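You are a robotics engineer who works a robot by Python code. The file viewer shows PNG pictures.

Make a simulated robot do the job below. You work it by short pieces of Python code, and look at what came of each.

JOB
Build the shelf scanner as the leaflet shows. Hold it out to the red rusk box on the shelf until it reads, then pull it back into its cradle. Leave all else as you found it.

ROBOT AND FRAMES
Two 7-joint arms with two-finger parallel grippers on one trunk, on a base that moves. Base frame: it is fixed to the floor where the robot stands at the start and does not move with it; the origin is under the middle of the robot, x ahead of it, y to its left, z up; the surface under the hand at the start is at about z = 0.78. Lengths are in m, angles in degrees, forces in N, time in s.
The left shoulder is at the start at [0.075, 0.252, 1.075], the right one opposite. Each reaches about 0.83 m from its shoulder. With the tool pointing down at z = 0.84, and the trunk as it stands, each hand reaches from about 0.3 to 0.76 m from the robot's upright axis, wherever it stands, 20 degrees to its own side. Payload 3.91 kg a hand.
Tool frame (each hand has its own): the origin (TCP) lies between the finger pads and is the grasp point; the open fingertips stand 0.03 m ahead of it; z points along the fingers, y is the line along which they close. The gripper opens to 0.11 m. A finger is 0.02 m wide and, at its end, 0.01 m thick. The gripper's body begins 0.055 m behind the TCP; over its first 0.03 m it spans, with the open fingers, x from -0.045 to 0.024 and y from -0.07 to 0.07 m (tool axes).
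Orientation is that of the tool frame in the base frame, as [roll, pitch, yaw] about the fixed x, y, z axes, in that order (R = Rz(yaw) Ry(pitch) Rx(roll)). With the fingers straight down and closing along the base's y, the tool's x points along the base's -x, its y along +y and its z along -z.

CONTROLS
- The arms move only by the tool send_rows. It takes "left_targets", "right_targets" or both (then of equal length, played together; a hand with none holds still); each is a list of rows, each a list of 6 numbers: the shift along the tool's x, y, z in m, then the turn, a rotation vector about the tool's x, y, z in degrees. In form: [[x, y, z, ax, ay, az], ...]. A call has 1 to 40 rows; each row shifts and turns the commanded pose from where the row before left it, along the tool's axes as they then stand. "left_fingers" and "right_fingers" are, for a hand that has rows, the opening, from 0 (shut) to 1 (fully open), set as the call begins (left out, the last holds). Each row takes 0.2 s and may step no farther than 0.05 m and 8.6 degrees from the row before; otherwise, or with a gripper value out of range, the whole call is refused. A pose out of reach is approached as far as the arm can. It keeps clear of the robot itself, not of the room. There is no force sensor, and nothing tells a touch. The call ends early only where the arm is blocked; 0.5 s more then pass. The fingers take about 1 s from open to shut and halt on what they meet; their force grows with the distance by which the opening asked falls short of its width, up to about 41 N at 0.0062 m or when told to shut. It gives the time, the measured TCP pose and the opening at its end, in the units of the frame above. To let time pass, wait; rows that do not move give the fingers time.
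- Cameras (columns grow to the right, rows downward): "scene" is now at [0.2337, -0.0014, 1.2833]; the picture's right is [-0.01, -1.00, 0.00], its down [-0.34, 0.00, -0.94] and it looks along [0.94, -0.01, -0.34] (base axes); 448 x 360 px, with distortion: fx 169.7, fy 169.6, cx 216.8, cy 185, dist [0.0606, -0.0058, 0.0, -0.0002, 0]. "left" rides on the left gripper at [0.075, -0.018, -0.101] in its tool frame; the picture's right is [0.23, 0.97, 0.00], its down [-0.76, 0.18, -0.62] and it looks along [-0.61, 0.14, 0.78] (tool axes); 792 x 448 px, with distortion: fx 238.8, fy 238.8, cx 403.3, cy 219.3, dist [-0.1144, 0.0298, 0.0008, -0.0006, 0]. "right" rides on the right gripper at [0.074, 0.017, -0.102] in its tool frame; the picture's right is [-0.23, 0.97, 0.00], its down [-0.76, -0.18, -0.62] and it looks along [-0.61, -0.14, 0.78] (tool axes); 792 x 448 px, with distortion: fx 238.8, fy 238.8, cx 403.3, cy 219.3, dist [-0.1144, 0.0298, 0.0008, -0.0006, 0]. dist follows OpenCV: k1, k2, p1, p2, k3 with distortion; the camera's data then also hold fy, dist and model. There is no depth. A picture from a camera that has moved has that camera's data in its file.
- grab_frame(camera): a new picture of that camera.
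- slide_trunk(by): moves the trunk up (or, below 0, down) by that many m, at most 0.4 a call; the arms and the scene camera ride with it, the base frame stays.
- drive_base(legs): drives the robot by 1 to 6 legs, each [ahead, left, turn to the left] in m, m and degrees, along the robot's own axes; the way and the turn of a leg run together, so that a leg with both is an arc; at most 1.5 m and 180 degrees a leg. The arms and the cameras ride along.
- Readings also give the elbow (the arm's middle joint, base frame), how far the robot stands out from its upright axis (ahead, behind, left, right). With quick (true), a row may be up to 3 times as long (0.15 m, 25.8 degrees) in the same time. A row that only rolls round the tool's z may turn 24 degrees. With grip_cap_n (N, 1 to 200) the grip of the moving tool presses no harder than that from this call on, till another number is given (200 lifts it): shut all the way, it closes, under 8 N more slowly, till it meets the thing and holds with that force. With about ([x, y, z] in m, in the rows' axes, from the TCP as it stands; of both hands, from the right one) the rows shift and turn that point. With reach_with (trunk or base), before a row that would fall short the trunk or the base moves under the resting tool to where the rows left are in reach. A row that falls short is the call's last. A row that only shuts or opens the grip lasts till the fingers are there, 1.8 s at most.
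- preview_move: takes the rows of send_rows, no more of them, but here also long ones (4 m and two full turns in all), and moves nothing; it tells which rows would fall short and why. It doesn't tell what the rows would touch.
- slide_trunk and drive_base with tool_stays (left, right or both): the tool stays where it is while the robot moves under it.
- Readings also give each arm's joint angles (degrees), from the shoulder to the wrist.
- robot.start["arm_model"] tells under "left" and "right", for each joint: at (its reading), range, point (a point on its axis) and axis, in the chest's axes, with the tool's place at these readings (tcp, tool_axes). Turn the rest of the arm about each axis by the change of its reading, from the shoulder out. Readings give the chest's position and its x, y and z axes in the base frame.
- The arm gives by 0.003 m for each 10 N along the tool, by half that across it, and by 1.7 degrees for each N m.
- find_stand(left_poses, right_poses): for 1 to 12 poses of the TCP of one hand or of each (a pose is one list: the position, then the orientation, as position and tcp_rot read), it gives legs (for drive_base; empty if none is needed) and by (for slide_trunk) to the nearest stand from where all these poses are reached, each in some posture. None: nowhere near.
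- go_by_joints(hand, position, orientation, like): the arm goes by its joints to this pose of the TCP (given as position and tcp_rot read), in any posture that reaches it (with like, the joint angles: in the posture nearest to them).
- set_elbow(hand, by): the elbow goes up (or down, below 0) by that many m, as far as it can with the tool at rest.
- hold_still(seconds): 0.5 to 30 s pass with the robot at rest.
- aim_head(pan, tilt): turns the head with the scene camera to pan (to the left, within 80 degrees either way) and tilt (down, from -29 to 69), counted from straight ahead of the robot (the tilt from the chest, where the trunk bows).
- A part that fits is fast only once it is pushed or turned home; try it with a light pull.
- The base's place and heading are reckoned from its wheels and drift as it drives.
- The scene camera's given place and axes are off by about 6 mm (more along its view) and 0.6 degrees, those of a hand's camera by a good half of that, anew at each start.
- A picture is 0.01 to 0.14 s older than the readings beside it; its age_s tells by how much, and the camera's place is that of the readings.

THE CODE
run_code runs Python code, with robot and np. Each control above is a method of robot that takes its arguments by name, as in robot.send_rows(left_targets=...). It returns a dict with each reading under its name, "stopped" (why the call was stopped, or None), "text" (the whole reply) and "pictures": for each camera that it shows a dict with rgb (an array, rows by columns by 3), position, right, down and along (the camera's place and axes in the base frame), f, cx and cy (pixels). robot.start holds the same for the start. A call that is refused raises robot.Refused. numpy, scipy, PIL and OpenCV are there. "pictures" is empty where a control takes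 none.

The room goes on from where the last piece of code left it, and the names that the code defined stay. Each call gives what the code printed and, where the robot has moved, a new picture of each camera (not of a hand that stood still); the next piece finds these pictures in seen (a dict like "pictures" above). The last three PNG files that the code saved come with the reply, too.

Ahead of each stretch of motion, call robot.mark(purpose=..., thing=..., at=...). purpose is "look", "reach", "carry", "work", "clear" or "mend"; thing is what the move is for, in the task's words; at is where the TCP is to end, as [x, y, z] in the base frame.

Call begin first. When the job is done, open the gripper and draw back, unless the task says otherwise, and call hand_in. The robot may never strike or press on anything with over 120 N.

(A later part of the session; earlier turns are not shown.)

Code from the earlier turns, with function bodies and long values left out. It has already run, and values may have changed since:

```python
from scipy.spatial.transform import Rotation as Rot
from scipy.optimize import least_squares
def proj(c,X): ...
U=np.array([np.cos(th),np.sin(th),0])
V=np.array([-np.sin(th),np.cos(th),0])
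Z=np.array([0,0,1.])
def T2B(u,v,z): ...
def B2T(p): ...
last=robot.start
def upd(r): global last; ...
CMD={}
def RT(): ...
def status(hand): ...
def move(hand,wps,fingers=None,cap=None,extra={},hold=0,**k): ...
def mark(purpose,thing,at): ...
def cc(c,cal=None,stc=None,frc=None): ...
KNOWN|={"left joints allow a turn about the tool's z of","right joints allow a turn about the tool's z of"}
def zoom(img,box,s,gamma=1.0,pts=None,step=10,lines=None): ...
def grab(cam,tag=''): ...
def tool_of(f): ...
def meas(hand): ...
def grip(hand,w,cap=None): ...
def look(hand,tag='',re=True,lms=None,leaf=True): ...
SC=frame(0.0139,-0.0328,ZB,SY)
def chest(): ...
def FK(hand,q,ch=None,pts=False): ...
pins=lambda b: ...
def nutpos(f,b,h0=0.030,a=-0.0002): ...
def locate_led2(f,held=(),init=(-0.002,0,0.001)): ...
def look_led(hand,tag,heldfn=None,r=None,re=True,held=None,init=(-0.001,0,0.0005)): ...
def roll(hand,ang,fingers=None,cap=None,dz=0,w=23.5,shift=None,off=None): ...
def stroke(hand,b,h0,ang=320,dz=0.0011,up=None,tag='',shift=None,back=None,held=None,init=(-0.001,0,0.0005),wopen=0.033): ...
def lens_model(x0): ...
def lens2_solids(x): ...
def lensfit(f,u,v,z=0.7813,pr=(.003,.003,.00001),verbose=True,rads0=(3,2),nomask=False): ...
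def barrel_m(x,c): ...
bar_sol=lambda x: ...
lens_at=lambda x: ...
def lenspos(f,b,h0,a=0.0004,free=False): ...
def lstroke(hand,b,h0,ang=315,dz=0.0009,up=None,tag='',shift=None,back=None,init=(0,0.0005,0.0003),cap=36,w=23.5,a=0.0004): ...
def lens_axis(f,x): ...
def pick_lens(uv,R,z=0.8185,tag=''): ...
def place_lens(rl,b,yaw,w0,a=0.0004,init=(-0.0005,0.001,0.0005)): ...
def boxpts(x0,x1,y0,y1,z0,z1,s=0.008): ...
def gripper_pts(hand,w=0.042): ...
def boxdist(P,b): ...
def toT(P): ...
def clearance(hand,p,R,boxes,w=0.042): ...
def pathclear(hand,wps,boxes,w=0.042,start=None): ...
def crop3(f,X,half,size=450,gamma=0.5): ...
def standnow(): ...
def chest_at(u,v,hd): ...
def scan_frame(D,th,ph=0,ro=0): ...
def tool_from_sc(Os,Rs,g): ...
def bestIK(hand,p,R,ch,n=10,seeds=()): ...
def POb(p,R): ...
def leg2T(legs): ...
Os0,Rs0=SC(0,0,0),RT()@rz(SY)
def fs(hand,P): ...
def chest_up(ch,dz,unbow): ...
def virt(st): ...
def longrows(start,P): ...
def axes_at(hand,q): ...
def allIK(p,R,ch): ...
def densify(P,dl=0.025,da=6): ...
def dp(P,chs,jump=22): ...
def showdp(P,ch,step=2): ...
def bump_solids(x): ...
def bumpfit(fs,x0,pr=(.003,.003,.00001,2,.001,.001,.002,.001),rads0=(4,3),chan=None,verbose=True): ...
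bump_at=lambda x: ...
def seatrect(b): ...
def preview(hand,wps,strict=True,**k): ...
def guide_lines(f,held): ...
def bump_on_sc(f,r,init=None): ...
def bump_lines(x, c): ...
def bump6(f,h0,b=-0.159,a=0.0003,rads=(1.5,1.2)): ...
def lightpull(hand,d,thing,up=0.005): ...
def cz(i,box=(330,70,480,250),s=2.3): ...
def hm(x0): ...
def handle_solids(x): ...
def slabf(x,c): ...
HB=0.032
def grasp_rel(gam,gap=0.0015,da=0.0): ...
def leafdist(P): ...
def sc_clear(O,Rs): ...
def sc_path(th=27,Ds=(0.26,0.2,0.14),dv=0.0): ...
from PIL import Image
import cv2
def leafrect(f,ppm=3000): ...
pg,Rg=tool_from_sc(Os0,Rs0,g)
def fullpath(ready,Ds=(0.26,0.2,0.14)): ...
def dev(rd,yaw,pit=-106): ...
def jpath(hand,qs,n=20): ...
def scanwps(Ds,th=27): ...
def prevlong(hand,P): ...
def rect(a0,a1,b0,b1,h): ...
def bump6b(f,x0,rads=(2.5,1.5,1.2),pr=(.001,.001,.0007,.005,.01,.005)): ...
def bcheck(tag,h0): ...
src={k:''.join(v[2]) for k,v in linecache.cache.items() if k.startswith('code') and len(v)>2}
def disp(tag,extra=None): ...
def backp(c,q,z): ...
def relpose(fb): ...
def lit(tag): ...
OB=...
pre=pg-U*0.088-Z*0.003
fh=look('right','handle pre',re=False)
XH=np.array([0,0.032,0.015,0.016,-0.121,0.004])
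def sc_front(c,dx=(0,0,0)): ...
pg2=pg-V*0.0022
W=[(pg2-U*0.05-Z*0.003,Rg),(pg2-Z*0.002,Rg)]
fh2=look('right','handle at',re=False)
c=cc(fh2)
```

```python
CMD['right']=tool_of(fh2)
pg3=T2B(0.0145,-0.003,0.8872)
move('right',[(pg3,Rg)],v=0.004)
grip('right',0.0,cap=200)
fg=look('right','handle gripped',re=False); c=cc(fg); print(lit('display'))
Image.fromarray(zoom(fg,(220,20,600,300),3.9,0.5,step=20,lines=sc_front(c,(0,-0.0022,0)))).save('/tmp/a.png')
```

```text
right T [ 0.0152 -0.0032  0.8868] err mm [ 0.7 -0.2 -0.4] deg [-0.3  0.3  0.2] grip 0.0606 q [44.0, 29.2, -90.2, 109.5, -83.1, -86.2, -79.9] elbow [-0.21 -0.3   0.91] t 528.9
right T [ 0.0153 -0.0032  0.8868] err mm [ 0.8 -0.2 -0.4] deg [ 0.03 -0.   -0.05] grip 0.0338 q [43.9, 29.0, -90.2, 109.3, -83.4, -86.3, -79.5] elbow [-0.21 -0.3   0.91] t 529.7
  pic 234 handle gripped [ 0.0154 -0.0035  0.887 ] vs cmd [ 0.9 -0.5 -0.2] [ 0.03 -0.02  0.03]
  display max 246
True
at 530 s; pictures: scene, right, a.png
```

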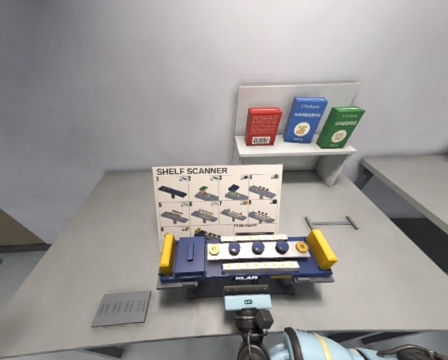

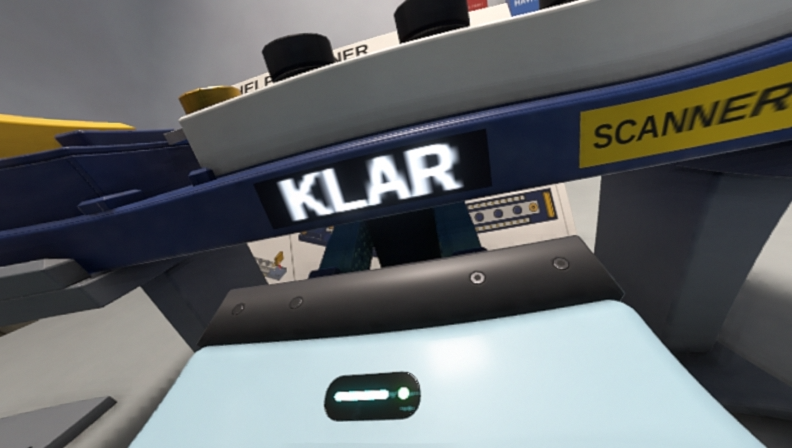

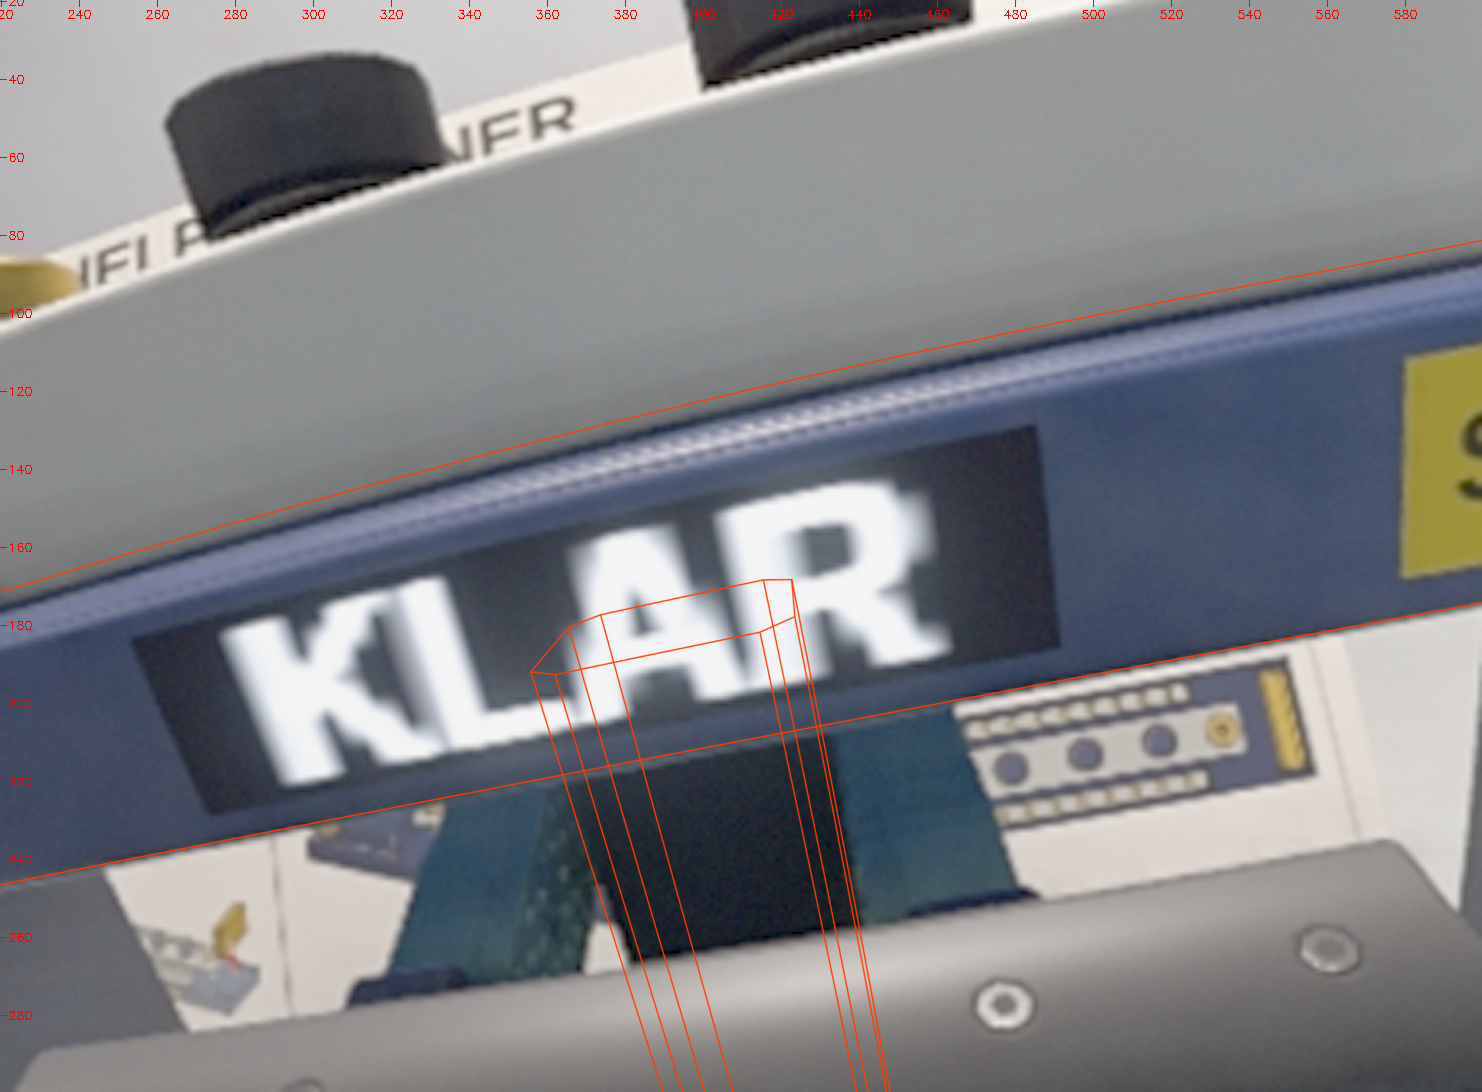

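```python
CMD['right']=tool_of(fg); PG0=tool_of(fg); PG0m=meas('right')
Osg=Os0+Rs0@np.array([0,-0.0027,0])
g=(Rs0.T@(PG0[0]-Osg),Rs0.T@PG0[1]); print(np.round(g[0],4))
def tsc(O,Rs): return tool_from_sc(O,Rs,g)
for th in (27,23,20):
    print(th,[sc_clear(*scan_frame(D,th)) for D in (0.26,0.22,0.19,0.16,0.14)])
S=sc_path(27,(0.26,)); print([sc_clear(*x_) for x_ in densify(S)])
mark('carry','shelf scanner, out to the red rusk box',tsc(*scan_frame(0.16,27))[0])
W=[(PG0[0]+Z*0.045,PG0[1])]
preview('right',W); move('right',W,v=0.012)
fl=look('right','scanner lifted',re=False)
Image.fromarray(np.hstack([zoom(q,(200,20,600,300),1.95,0.5,step=20) for q in (fg,fl)])).save('/tmp/a.png')
```

```text
[ 0.0013  0.032  -0.043 ]
27 [(60, 183), (35, 151), (32, 128), (24, 107), (24, 87)]
23 [(49, 191), (20, 158), (16, 133), (11, 103), (10, 83)]
20 [(43, 198), (8, 161), (5, 131), (2, 101), (0, 81)]
[(76, 337), (85, 337), (94, 337), (94, 323), (93, 309), (93, 296), (89, 282), (85, 271), (82, 260), (80, 248), (75, 236), (75, 231), (72, 226), (71, 221), (70, 218), (71, 215), (73, 212), (70, 210), (68, 208), (67, 206), (66, 206), (66, 206), (64, 205), (62, 205), (60, 193), (60, 183)]
1 rows: every row is in reach
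right T [ 0.0165 -0.0026  0.9342] err mm [1.1 0.9 2.2] deg [-0.13  0.22 -0.1 ] grip 0.0338 q [45.9, 30.5, -88.9, 118.1, -80.4, -86.0, -87.2] elbow [-0.2  -0.31  0.92] t 531.2
  pic 236 scanner lifted [ 0.016  -0.0029  0.9342] vs cmd [0.6 0.6 2.2] [-0.08  0.14  0.02]
at 531 s; pictures: scene, right, a.png
```

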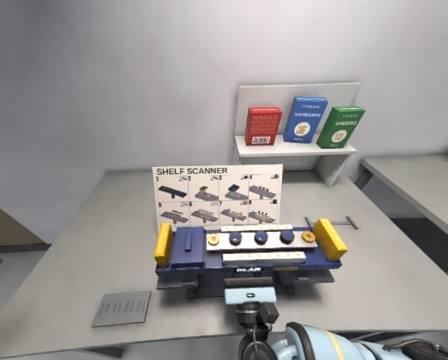

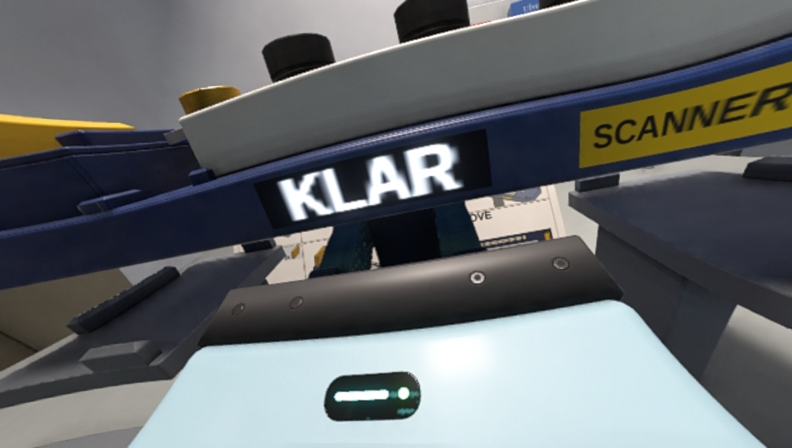

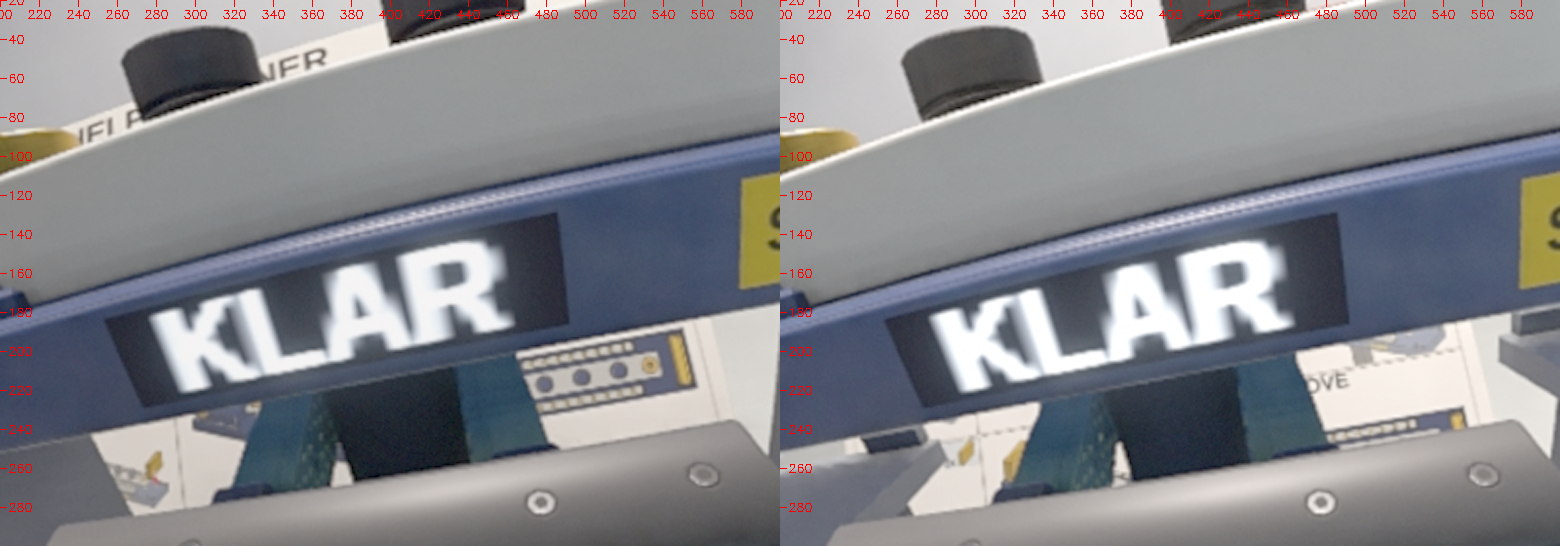

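```python
S=sc_path(27,(0.26,))
W=[tsc(*x_) for x_ in S[2:5]]
preview('right',W,v=0.025,w=5); move('right',W,v=0.025,w=5)
ft=look('right','scanner at 65',re=False)
Image.fromarray(np.hstack([zoom(q,(200,20,600,300),1.95,0.5,step=20) for q in (fg,ft)])).save('/tmp/a.png')
```

```text
15 rows: every row is in reach
right T [ 0.1203 -0.0091  1.1114] err mm [-1.3 -1.1  0.7] deg [-0.34  0.61 -0.06] grip 0.0338 q [89.3, 20.5, -54.8, 122.1, 39.9, -115.5, -112.5] elbow [-0.02 -0.27  1.09] t 534.5
  pic 237 scanner at 65 [ 0.1205 -0.0092  1.1114] vs cmd [-1.1 -1.2  0.7] [-0.34  0.61 -0.12]
at 535 s; pictures: scene, right, a.png
```

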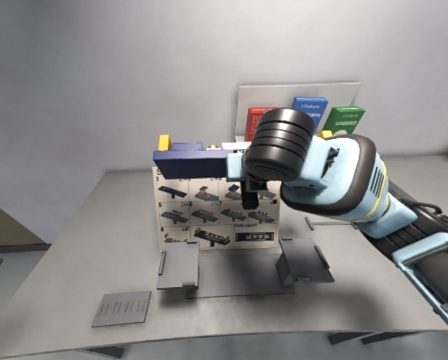

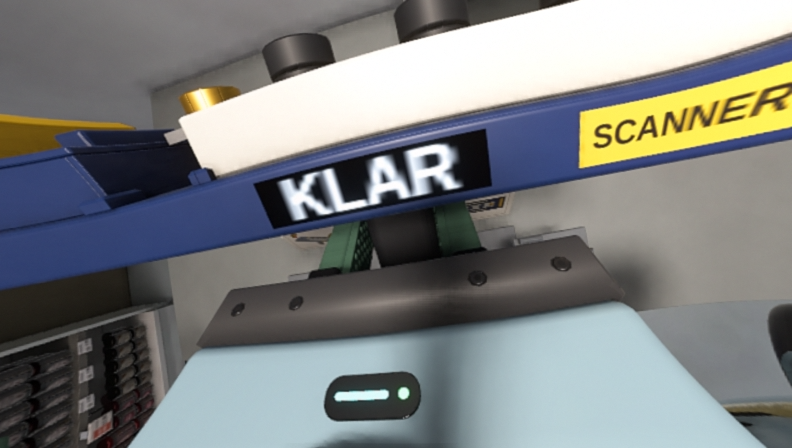

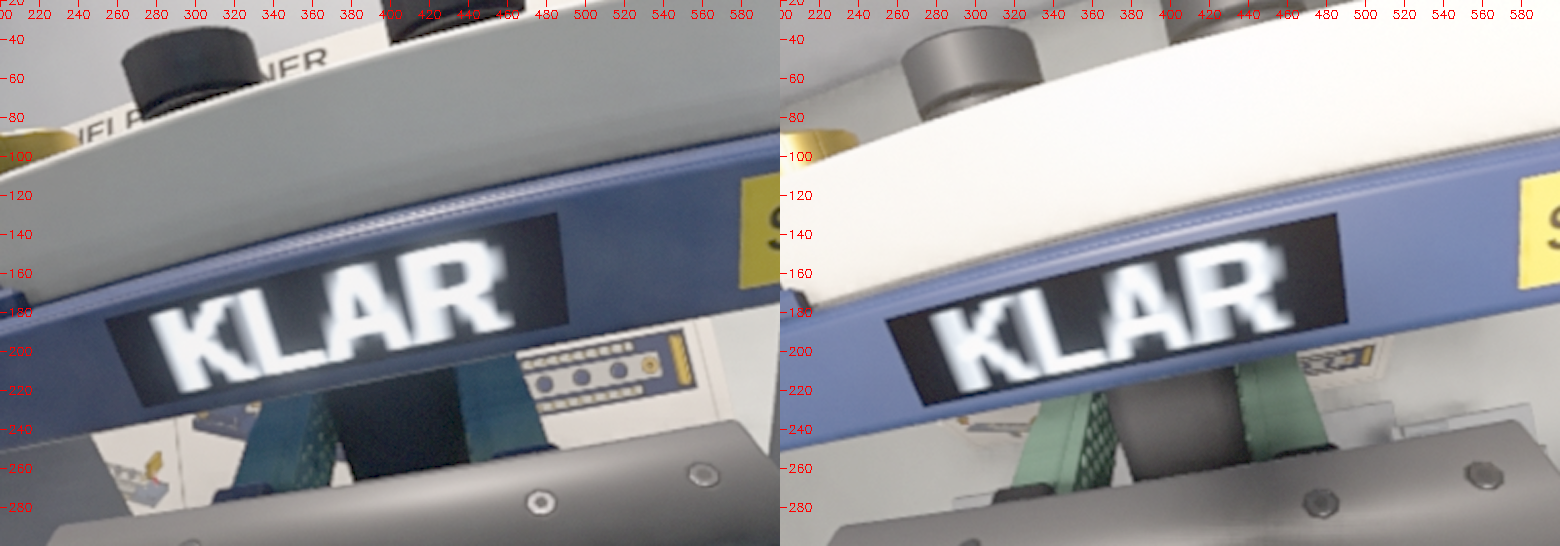

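```python
fcr=grab('scene','cradle empty')
W=[tsc(*x_) for x_ in S[5:]]+[tsc(*scan_frame(0.22,27))]
preview('right',W,v=0.025,w=5); 
print(prevlong('right',[w_[:2] for w_ in W]+[tsc(*scan_frame(D,27)) for D in (0.19,0.16,0.14,0.13)]))
mark('work','hold the scanner out to the red rusk box',W[-1][0])
move('right',W,v=0.025,w=5,hold=3)
ft=look('right','scanner at D22',re=False)
```

```text
14 rows: every row is in reach
every row is in reach
right T [ 0.1867 -0.1115  1.1602] err mm [-2.9  0.4  0.5] deg [-0.5   0.42 -0.27] grip 0.0338 q [122.8, 22.8, -85.7, 63.4, 104.1, -112.6, -138.7] elbow [-0.02 -0.28  1.27] t 540.6
  pic 239 scanner at D22 [ 0.1875 -0.1117  1.1602] vs cmd [-2.1  0.3  0.5] [-0.41  0.37 -0.25]
at 541 s; pictures: scene, right
```

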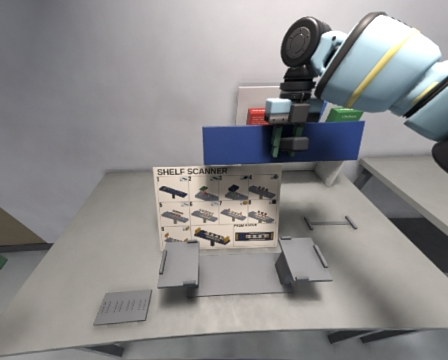

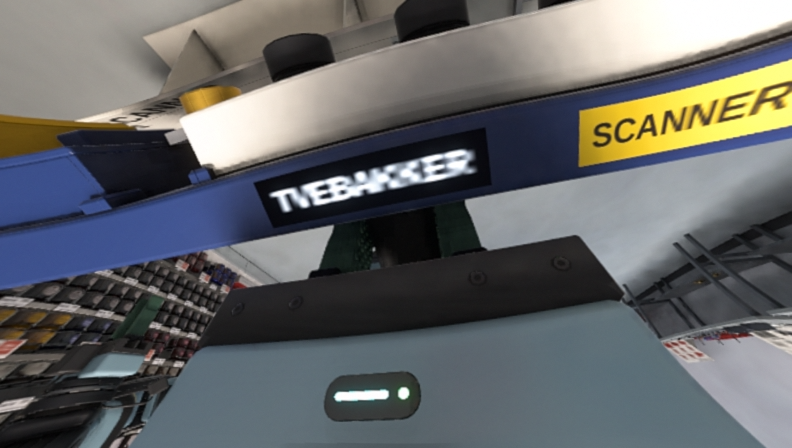

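```python
Wb=[tsc(*x_) for x_ in S[2:][::-1]]+[(PG0[0]+Z*0.04,PG0[1])]
preview('right',Wb,v=0.025,w=5)
print(prevlong('right',[w_[:2] for w_ in Wb]+[PG0,(PG0[0]-U*0.09-Z*0.003,PG0[1])]))
mark('carry','shelf scanner, back into its cradle',PG0[0])
move('right',Wb,v=0.025,w=5)
fb=look('right','scanner over cradle',re=False)
Image.fromarray(np.vstack([zoom(q,(0,0,792,400),1.6,0.5,step=40) for q in (fl,fb)])).save('/tmp/a.png')
```

```text
27 rows: every row is in reach
every row is in reach
right T [ 0.014  -0.0052  0.9288] err mm [-1.4 -1.7  1.8] deg [-0.17 -0.48 -0.  ] grip 0.0338 q [75.9, 22.3, -123.3, 116.7, -62.7, -115.3, -76.4] elbow [-0.08 -0.27  1.  ] t 546.4
  pic 240 scanner over cradle [ 0.0138 -0.0044  0.9281] vs cmd [-1.6 -0.9  1.1] [-0.13 -0.47 -0.05]
at 546 s; pictures: scene, right, a.png
```

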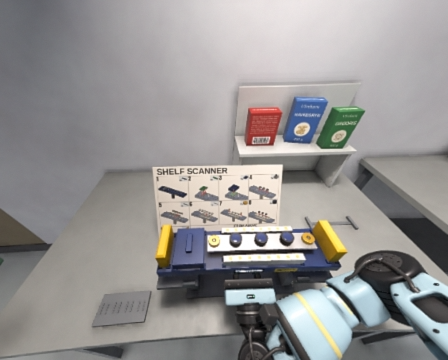

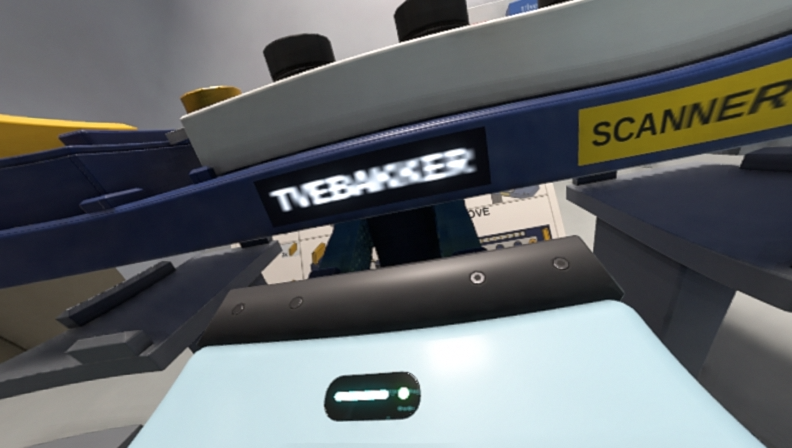

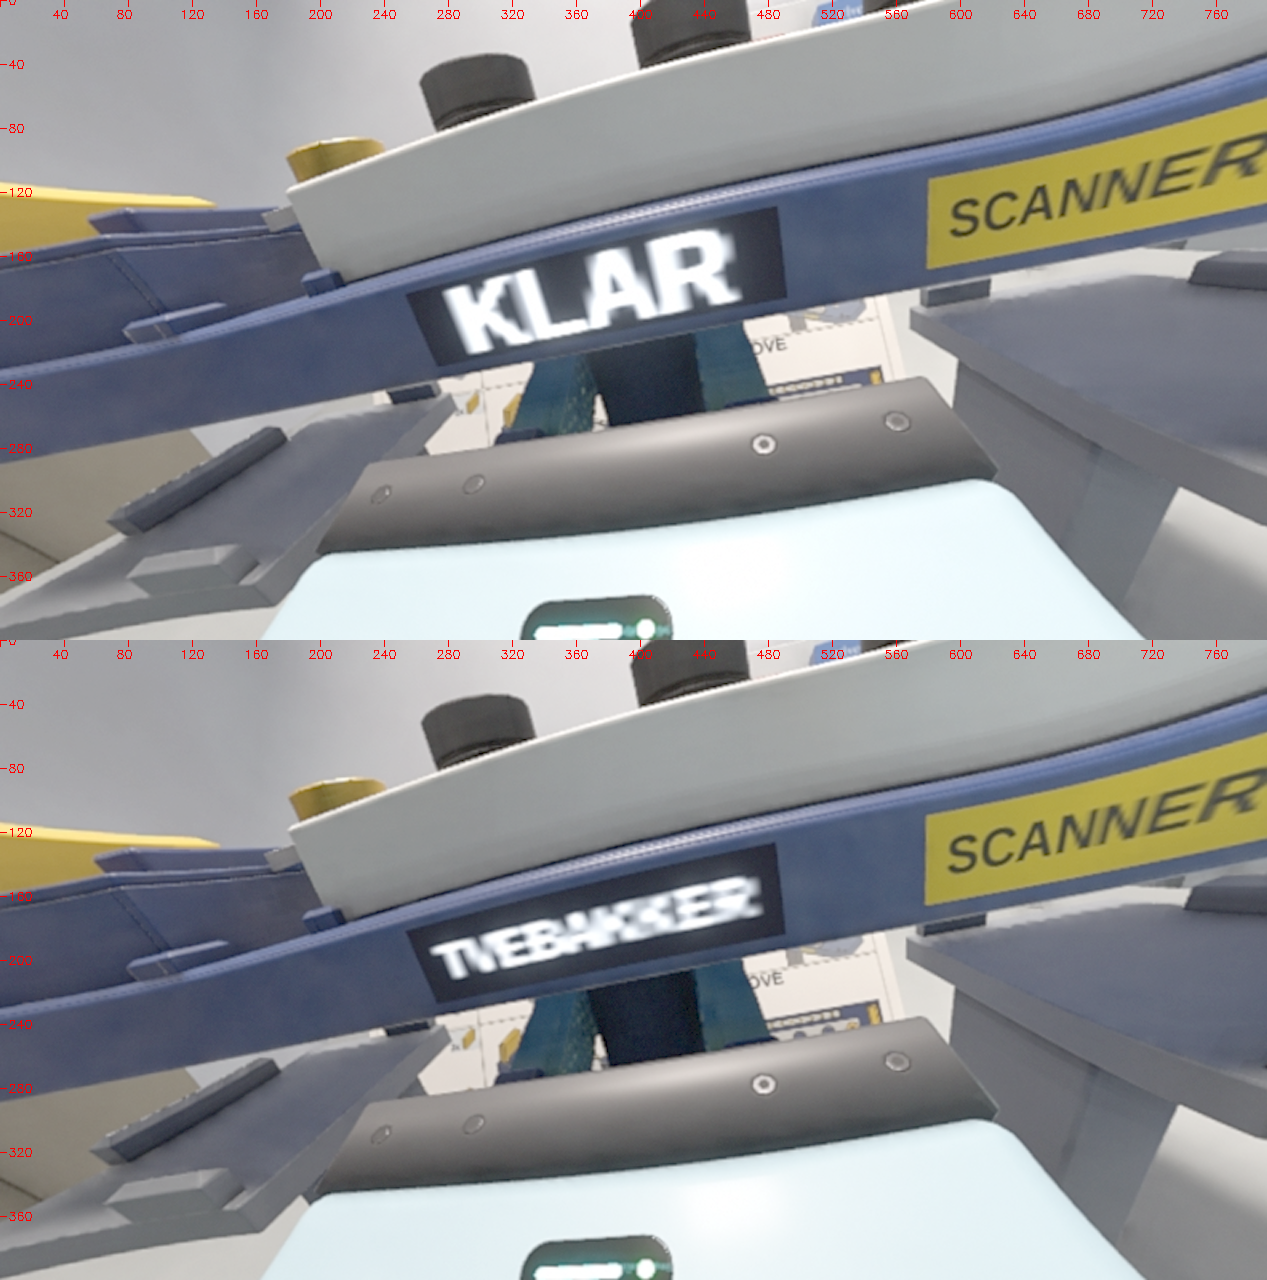

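```python
fsb=grab('scene','over cradle')
Image.fromarray(zoom(fsb,(220,200,448,360),6.5,0.7,step=20)).save('/tmp/a.png')
p,R,Ps=FK('right',last['right_joint angles'],pts=True); print([np.round(B2T(x_),3) for x_ in Ps],np.round(B2T(p),3))
E_,Wr=B2T(Ps[3]),B2T(Ps[5]); seg_=np.linspace(E_,Wr,30)
print('to scanner',boxdist(seg_,(-0.035,0.063,-0.212,0.202,0.947,0.972)),'bumper',boxdist(seg_,(-0.027,0.055,-0.205,-0.185,0.97,1.022)),'ledge',boxdist(seg_,OB[1]),'ledge after lowering',boxdist(seg_-[0,0,0.04],OB[1]))
```

```text
[array([-0.324, -0.086,  1.192]), array([-0.328, -0.156,  1.192]), array([-0.254, -0.198,  1.139]), array([-0.082, -0.272,  0.997]), array([-0.096, -0.186,  0.942]), array([-0.167, -0.002,  0.874]), array([-0.115, -0.003,  0.889])] [ 0.015 -0.004  0.928]
to scanner 0.0637333387229802 bumper 0.07311445961195397 ledge 0.0705290086591537 ledge after lowering 0.04957436821845394
at 546 s; pictures: a.png
```

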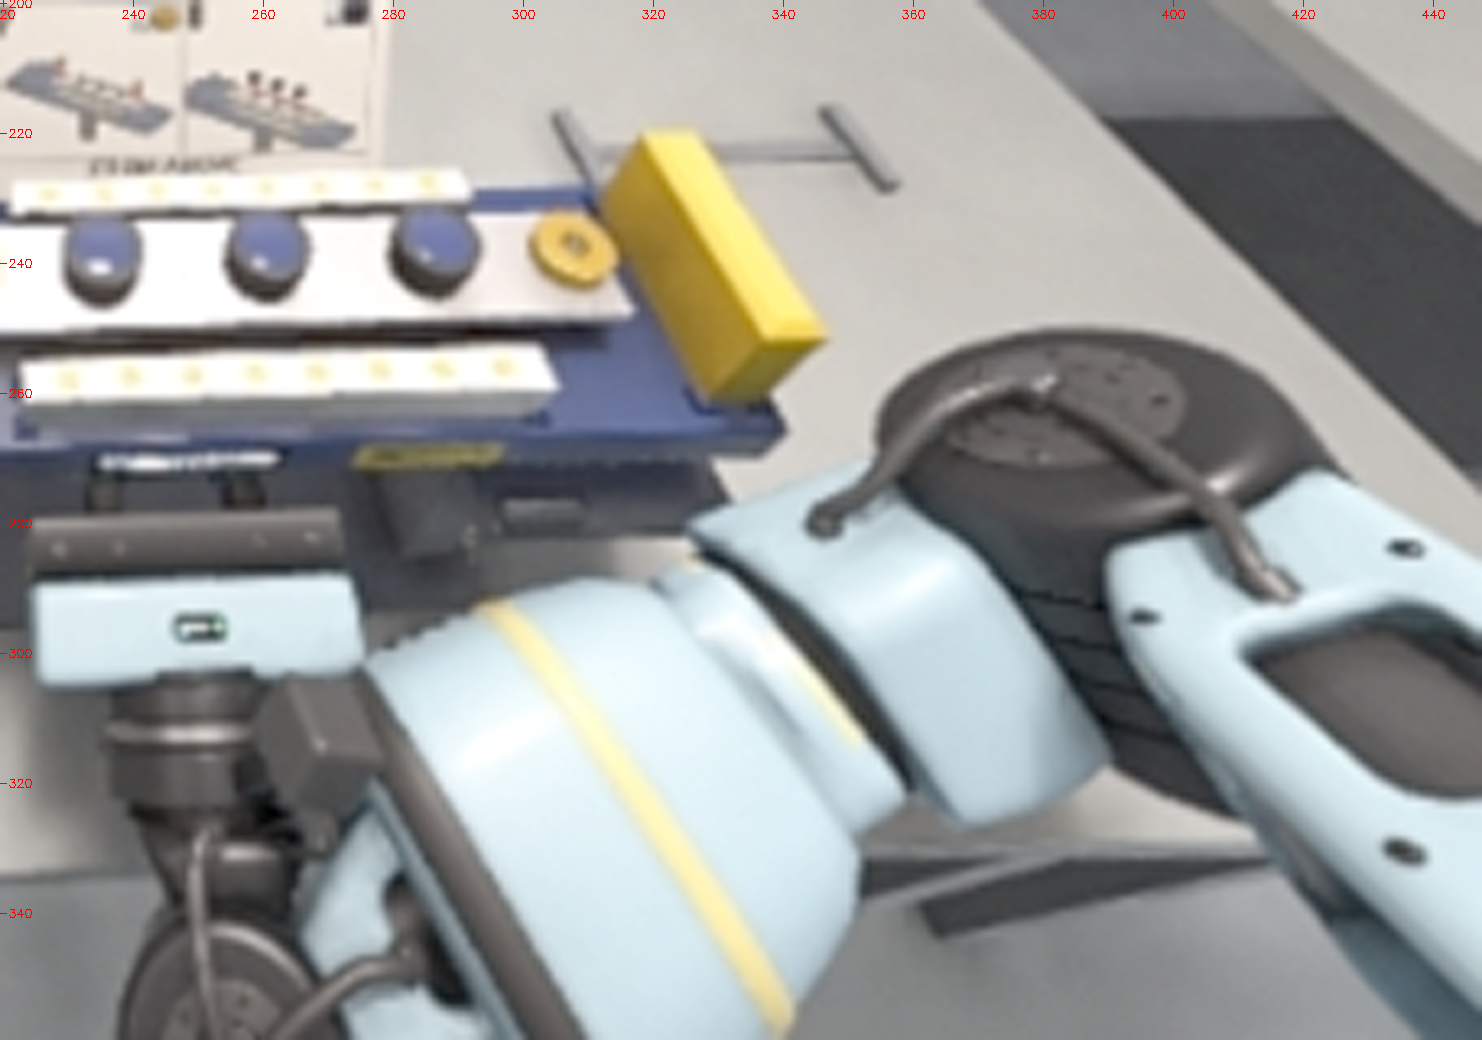

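```python
import warnings
with warnings.catch_warnings():
    warnings.simplefilter('ignore'); Q_,m_,E_=allIK(*meas('right'),chest())
ok_=(np.abs(Q_[:,5]+100)<30)&(Q_[:,4]<-40)&(Q_[:,4]>-110)&(Q_[:,1]>10)&(Q_[:,1]<45)&(Q_[:,0]>20)&(Q_[:,0]<85)
for q_,e_2 in list(zip(Q_[ok_],E_[ok_])):
    p,R,Ps=FK('right',q_,pts=True); sg=np.r_[np.linspace(B2T(Ps[3]),B2T(Ps[4]),10),np.linspace(B2T(Ps[4]),B2T(Ps[5]),20)]
    print(np.round(q_),np.round(e_2,3),'ledge',round(boxdist(sg,OB[1]),3),'scanner',round(boxdist(sg,(-0.035,0.063,-0.212,0.202,0.947,0.972)),3),'table',round(boxdist(sg,OB[5]),3))
```

```text
[  85.   16. -134.  117.  -53. -125.  -69.] [-0.048 -0.241  1.031] ledge 0.049 scanner 0.033 table 0.108
[  82.   19. -130.  117.  -57. -121.  -72.] [-0.06  -0.255  1.018] ledge 0.048 scanner 0.038 table 0.108
[  78.   21. -126.  117.  -61. -118.  -75.] [-0.074 -0.267  1.005] ledge 0.049 scanner 0.049 table 0.108
[  74.   23. -122.  117.  -64. -114.  -77.] [-0.089 -0.278  0.993] ledge 0.055 scanner 0.062 table 0.108
[  71.   25. -117.  117.  -67. -110.  -79.] [-0.105 -0.287  0.98 ] ledge 0.063 scanner 0.076 table 0.108
[  66.   27. -113.  117.  -70. -106.  -81.] [-0.122 -0.295  0.968] ledge 0.075 scanner 0.091 table 0.108
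[  62.   29. -108.  117.  -73. -101.  -82.] [-0.14  -0.3    0.956] ledge 0.088 scanner 0.107 table 0.108
[  57.   30. -103.  117.  -75.  -97.  -84.] [-0.159 -0.304  0.945] ledge 0.101 scanner 0.123 table 0.108
[ 53.  30. -97. 117. -78. -93. -85.] [-0.178 -0.307  0.934] ledge 0.115 scanner 0.14 table 0.108
[ 48.  31. -92. 117. -80. -89. -85.] [-0.198 -0.307  0.924] ledge 0.124 scanner 0.151 table 0.108
[ 43.  31. -87. 117. -83. -84. -86.] [-0.218 -0.306  0.914] ledge 0.13 scanner 0.151 table 0.108
[ 39.  30. -82. 117. -85. -80. -87.] [-0.239 -0.303  0.905] ledge 0.135 scanner 0.151 table 0.108
[ 34.  29. -76. 117. -87. -75. -87.] [-0.259 -0.298  0.897] ledge 0.14 scanner 0.151 table 0.108
[ 29.  28. -71. 117. -90. -71. -87.] [-0.279 -0.291  0.89 ] ledge 0.145 scanner 0.151 table 0.108
at 546 s; pictures: none, as the robot has not moved
```

```python
mark('carry','shelf scanner, back into its cradle',PG0[0])
r=upd(robot.set_elbow(hand='right',by=-0.075)); print({k:r[k] for k in r if k not in KNOWN}); status('right')
fb2=look('right','scanner over cradle 2',re=False)
print('vs grasp',np.round(RT().T@(tool_of(fb2)[0]-PG0[0])*1e3,1),np.round(RT().T@np.degrees(Rot.from_matrix(tool_of(fb2)[1]@PG0[1].T).as_rotvec()),2))
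```

```text
{}
right T [ 0.0166 -0.0033  0.9285] err mm [1.2 0.2 1.5] deg [-0.42 -0.28 -0.24] grip 0.0338 q [50.0, 30.4, -93.9, 117.0, -79.0, -90.1, -85.6] elbow [-0.19 -0.31  0.93] t 547.9
  pic 242 scanner over cradle 2 [ 0.0158 -0.0033  0.9284] vs cmd [0.4 0.2 1.3] [-0.38 -0.26 -0.18]
vs grasp [ 0.4  0.2 41.3] [-0.38 -0.26 -0.18]
at 548 s; pictures: scene
```

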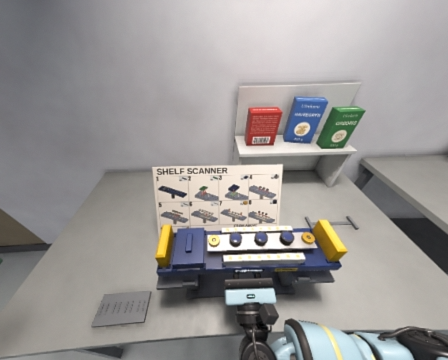

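```python
from scipy.optimize import fsolve
cg=cc(fg)
def on_a(q,a_):
    w=fsolve(lambda w:proj(cg,SC(a_,w[0],w[1]))-np.array(q),[0.03,-0.01]); return SC(a_,w[0],w[1])
PT2=[((255,183),-0.0485),((273,228),-0.0485),((485,130),-0.0485),((491,185),-0.0485),((580,113),-0.0485),((579,167),-0.0485),((179,118),-0.043),((190,174),-0.046),((213,174),-0.046),((263,48),-0.005),((331,44),-0.005),((275,79),-0.005),((180,100),0.0),((238,90),0.0),((58,137),-0.02),((80,205),-0.046),((133,127),-0.04),((395,18),-0.005),((401,41),-0.005)]
X2=np.array([on_a(q,a_) for q,a_ in PT2]); q2=np.array([q for q,a_ in PT2],np.float32)
def inhand(fb_):
    pre_=lambda im:cv2.cvtColor((255*(im/255.)**0.5).astype(np.uint8),cv2.COLOR_RGB2GRAY)
    A,B=pre_(fg['rgb']),pre_(fb_['rgb']); B=np.clip(B*(A[60:200,200:600].mean()/B[60:200,200:600].mean()),0,255).astype(np.uint8)
    q1_,_,_=cv2.calcOpticalFlowPyrLK(A,B,q2.reshape(-1,1,2),None,winSize=(9,9),maxLevel=1); q1_=q1_.reshape(-1,2)
    piv=PG0[0]
    def res(y): return np.r_[(proj(cg,piv+(X2-piv)@Rot.from_rotvec(RT()@y[3:]).as_matrix().T+RT()@y[:3])-q1_).ravel(),y[:3]/0.003,y[[3,5]]/0.01]
    so=least_squares(res,np.zeros(6),loss='soft_l1',f_scale=0.2,x_scale=0.001)
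    print(fb_['id'],'scanner in hand vs grasp: mm',np.round(so.x[:3]*1e3,2),'deg',np.round(np.degrees(so.x[3:]),2),'med px',np.round(np.median(np.abs(so.fun)),2)); return so.x
inhand(fl); yin=inhand(fb2)
Image.fromarray(zoom(fcr,(145,225,345,305),7.5,0.8,step=10,lines=[proj(cc(fcr),np.concatenate([np.linspace(SC(*a_,-0.024),SC(*b_,-0.024),10) for a_,b_ in zip(cs,cs[1:])])) for cs in [[(-0.0485,-0.1777),(0.0485,-0.1777),(0.0485,0.2343),(-0.0485,0.2343),(-0.0485,-0.1777)]]])).save('/tmp/a.png')
```

```text
236 scanner in hand vs grasp: mm [0.02 0.01 0.01] deg [-0.01 -0.01  0.02] med px 0.14
242 scanner in hand vs grasp: mm [0.27 0.02 0.18] deg [-0.08  0.42 -0.1 ] med px 0.14
at 548 s; pictures: a.png
```

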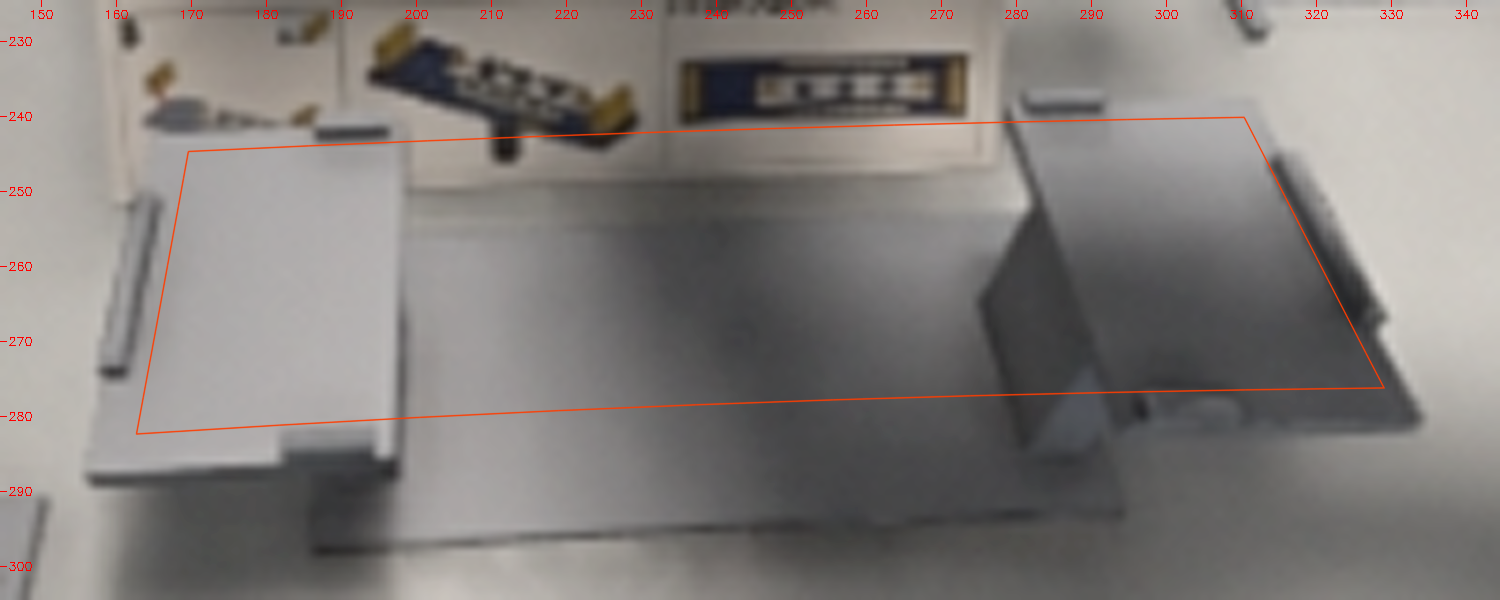

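```python
CMD['right']=tool_of(fb2)
PT_=PG0[0]+V*0.0012-U*0.0003-Z*0.0002
RT_=Rot.from_rotvec(RT()@np.radians([0.08,-0.42,0.4])).as_matrix()@PG0[1]
def vs(f_):
    p,R=tool_of(f_); print('  vs target mm',np.round(RT().T@(p-PT_)*1e3,1),'deg',np.round(RT().T@np.degrees(Rot.from_matrix(R@RT_.T).as_rotvec()),2))
move('right',[(PT_+Z*0.012,RT_)],v=0.01)
fb3=look('right','scanner low',re=False); vs(fb3)
Image.fromarray(np.vstack([zoom(q,(0,100,792,400),2,0.5,step=40) for q in (fg,fb3)])).save('/tmp/a.png')
```

```text
right T [ 0.0139 -0.0013  0.898 ] err mm [-1.1  1.  -0.8] deg [ 0.01  0.04 -0.07] grip 0.0338 q [48.3, 29.4, -94.6, 111.3, -81.1, -89.8, -80.4] elbow [-0.19 -0.3   0.92] t 549.5
  pic 243 scanner low [ 0.0146 -0.0019  0.8981] vs cmd [-0.5  0.4 -0.8] [ 0.05  0.04 -0.05]
  vs target mm [-0.5  0.4 11.2] deg [ 0.05  0.04 -0.05]
at 550 s; pictures: scene, right, a.png
```

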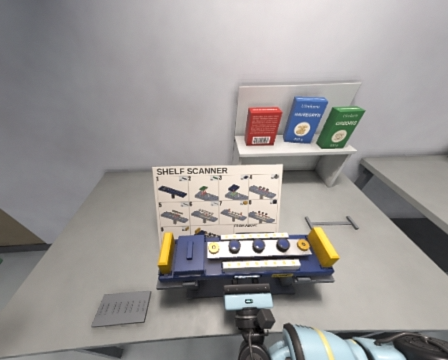

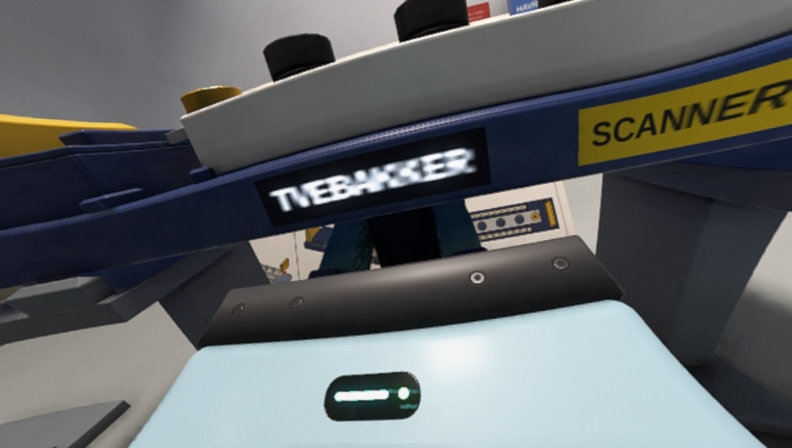

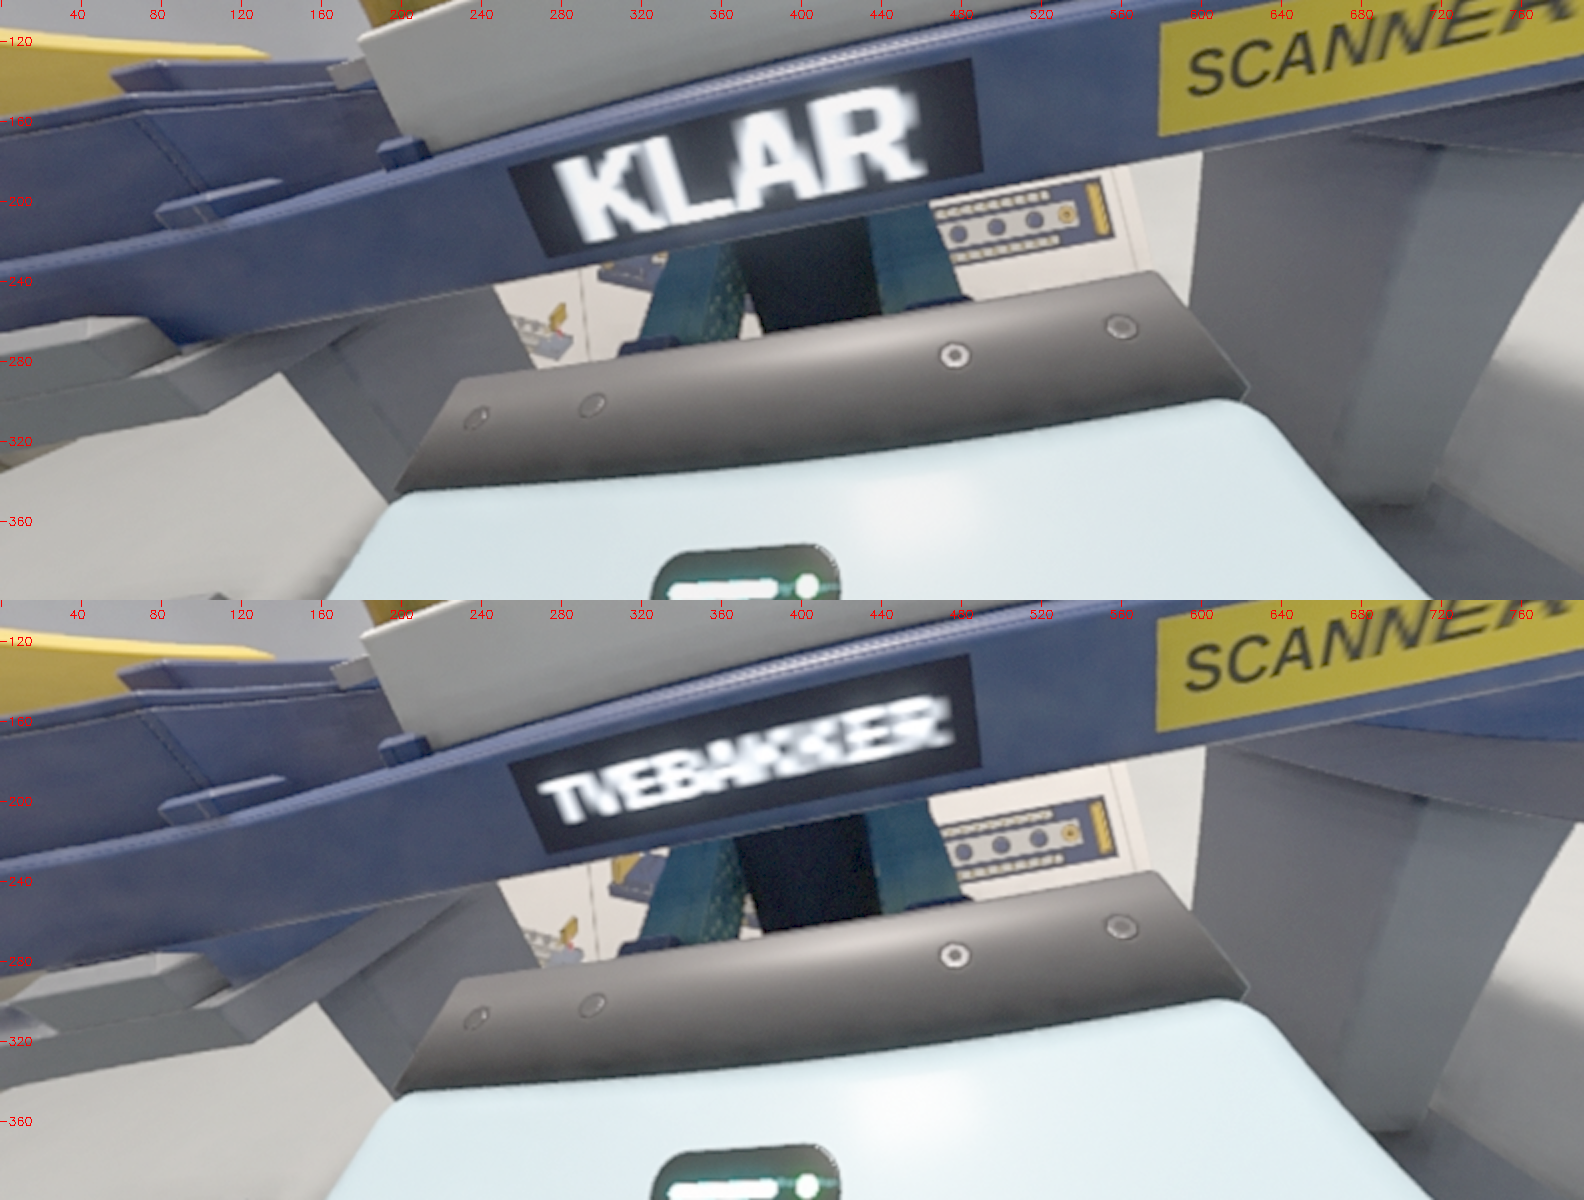

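```python
CMD['right']=tool_of(fb3)
move('right',[(PT_-Z*0.0013+U*0.0002,RT_)],v=0.005,hold=1)
fb4=look('right','scanner down',re=False); vs(fb4); inhand(fb4)
Image.fromarray(np.vstack([zoom(q,(0,100,792,400),2,0.5,step=40) for q in (fg,fb4)])).save('/tmp/a.png')
```

```text
right T [ 0.0137 -0.0032  0.8876] err mm [-1.6 -0.9  2.1] deg [-0.08  0.04  0.02] grip 0.0338 q [47.7, 29.0, -94.7, 109.0, -81.7, -89.7, -78.6] elbow [-0.2  -0.3   0.92] t 550.8
  pic 244 scanner down [ 0.0145 -0.0032  0.887 ] vs cmd [-0.8 -0.9  1.5] [-0.04  0.01 -0.01]
  vs target mm [-0.6 -0.9  0.2] deg [-0.04  0.01 -0.01]
244 scanner in hand vs grasp: mm [0.24 0.04 0.08] deg [-0.06  0.51 -0.04] med px 0.12
at 551 s; pictures: scene, right, a.png
```

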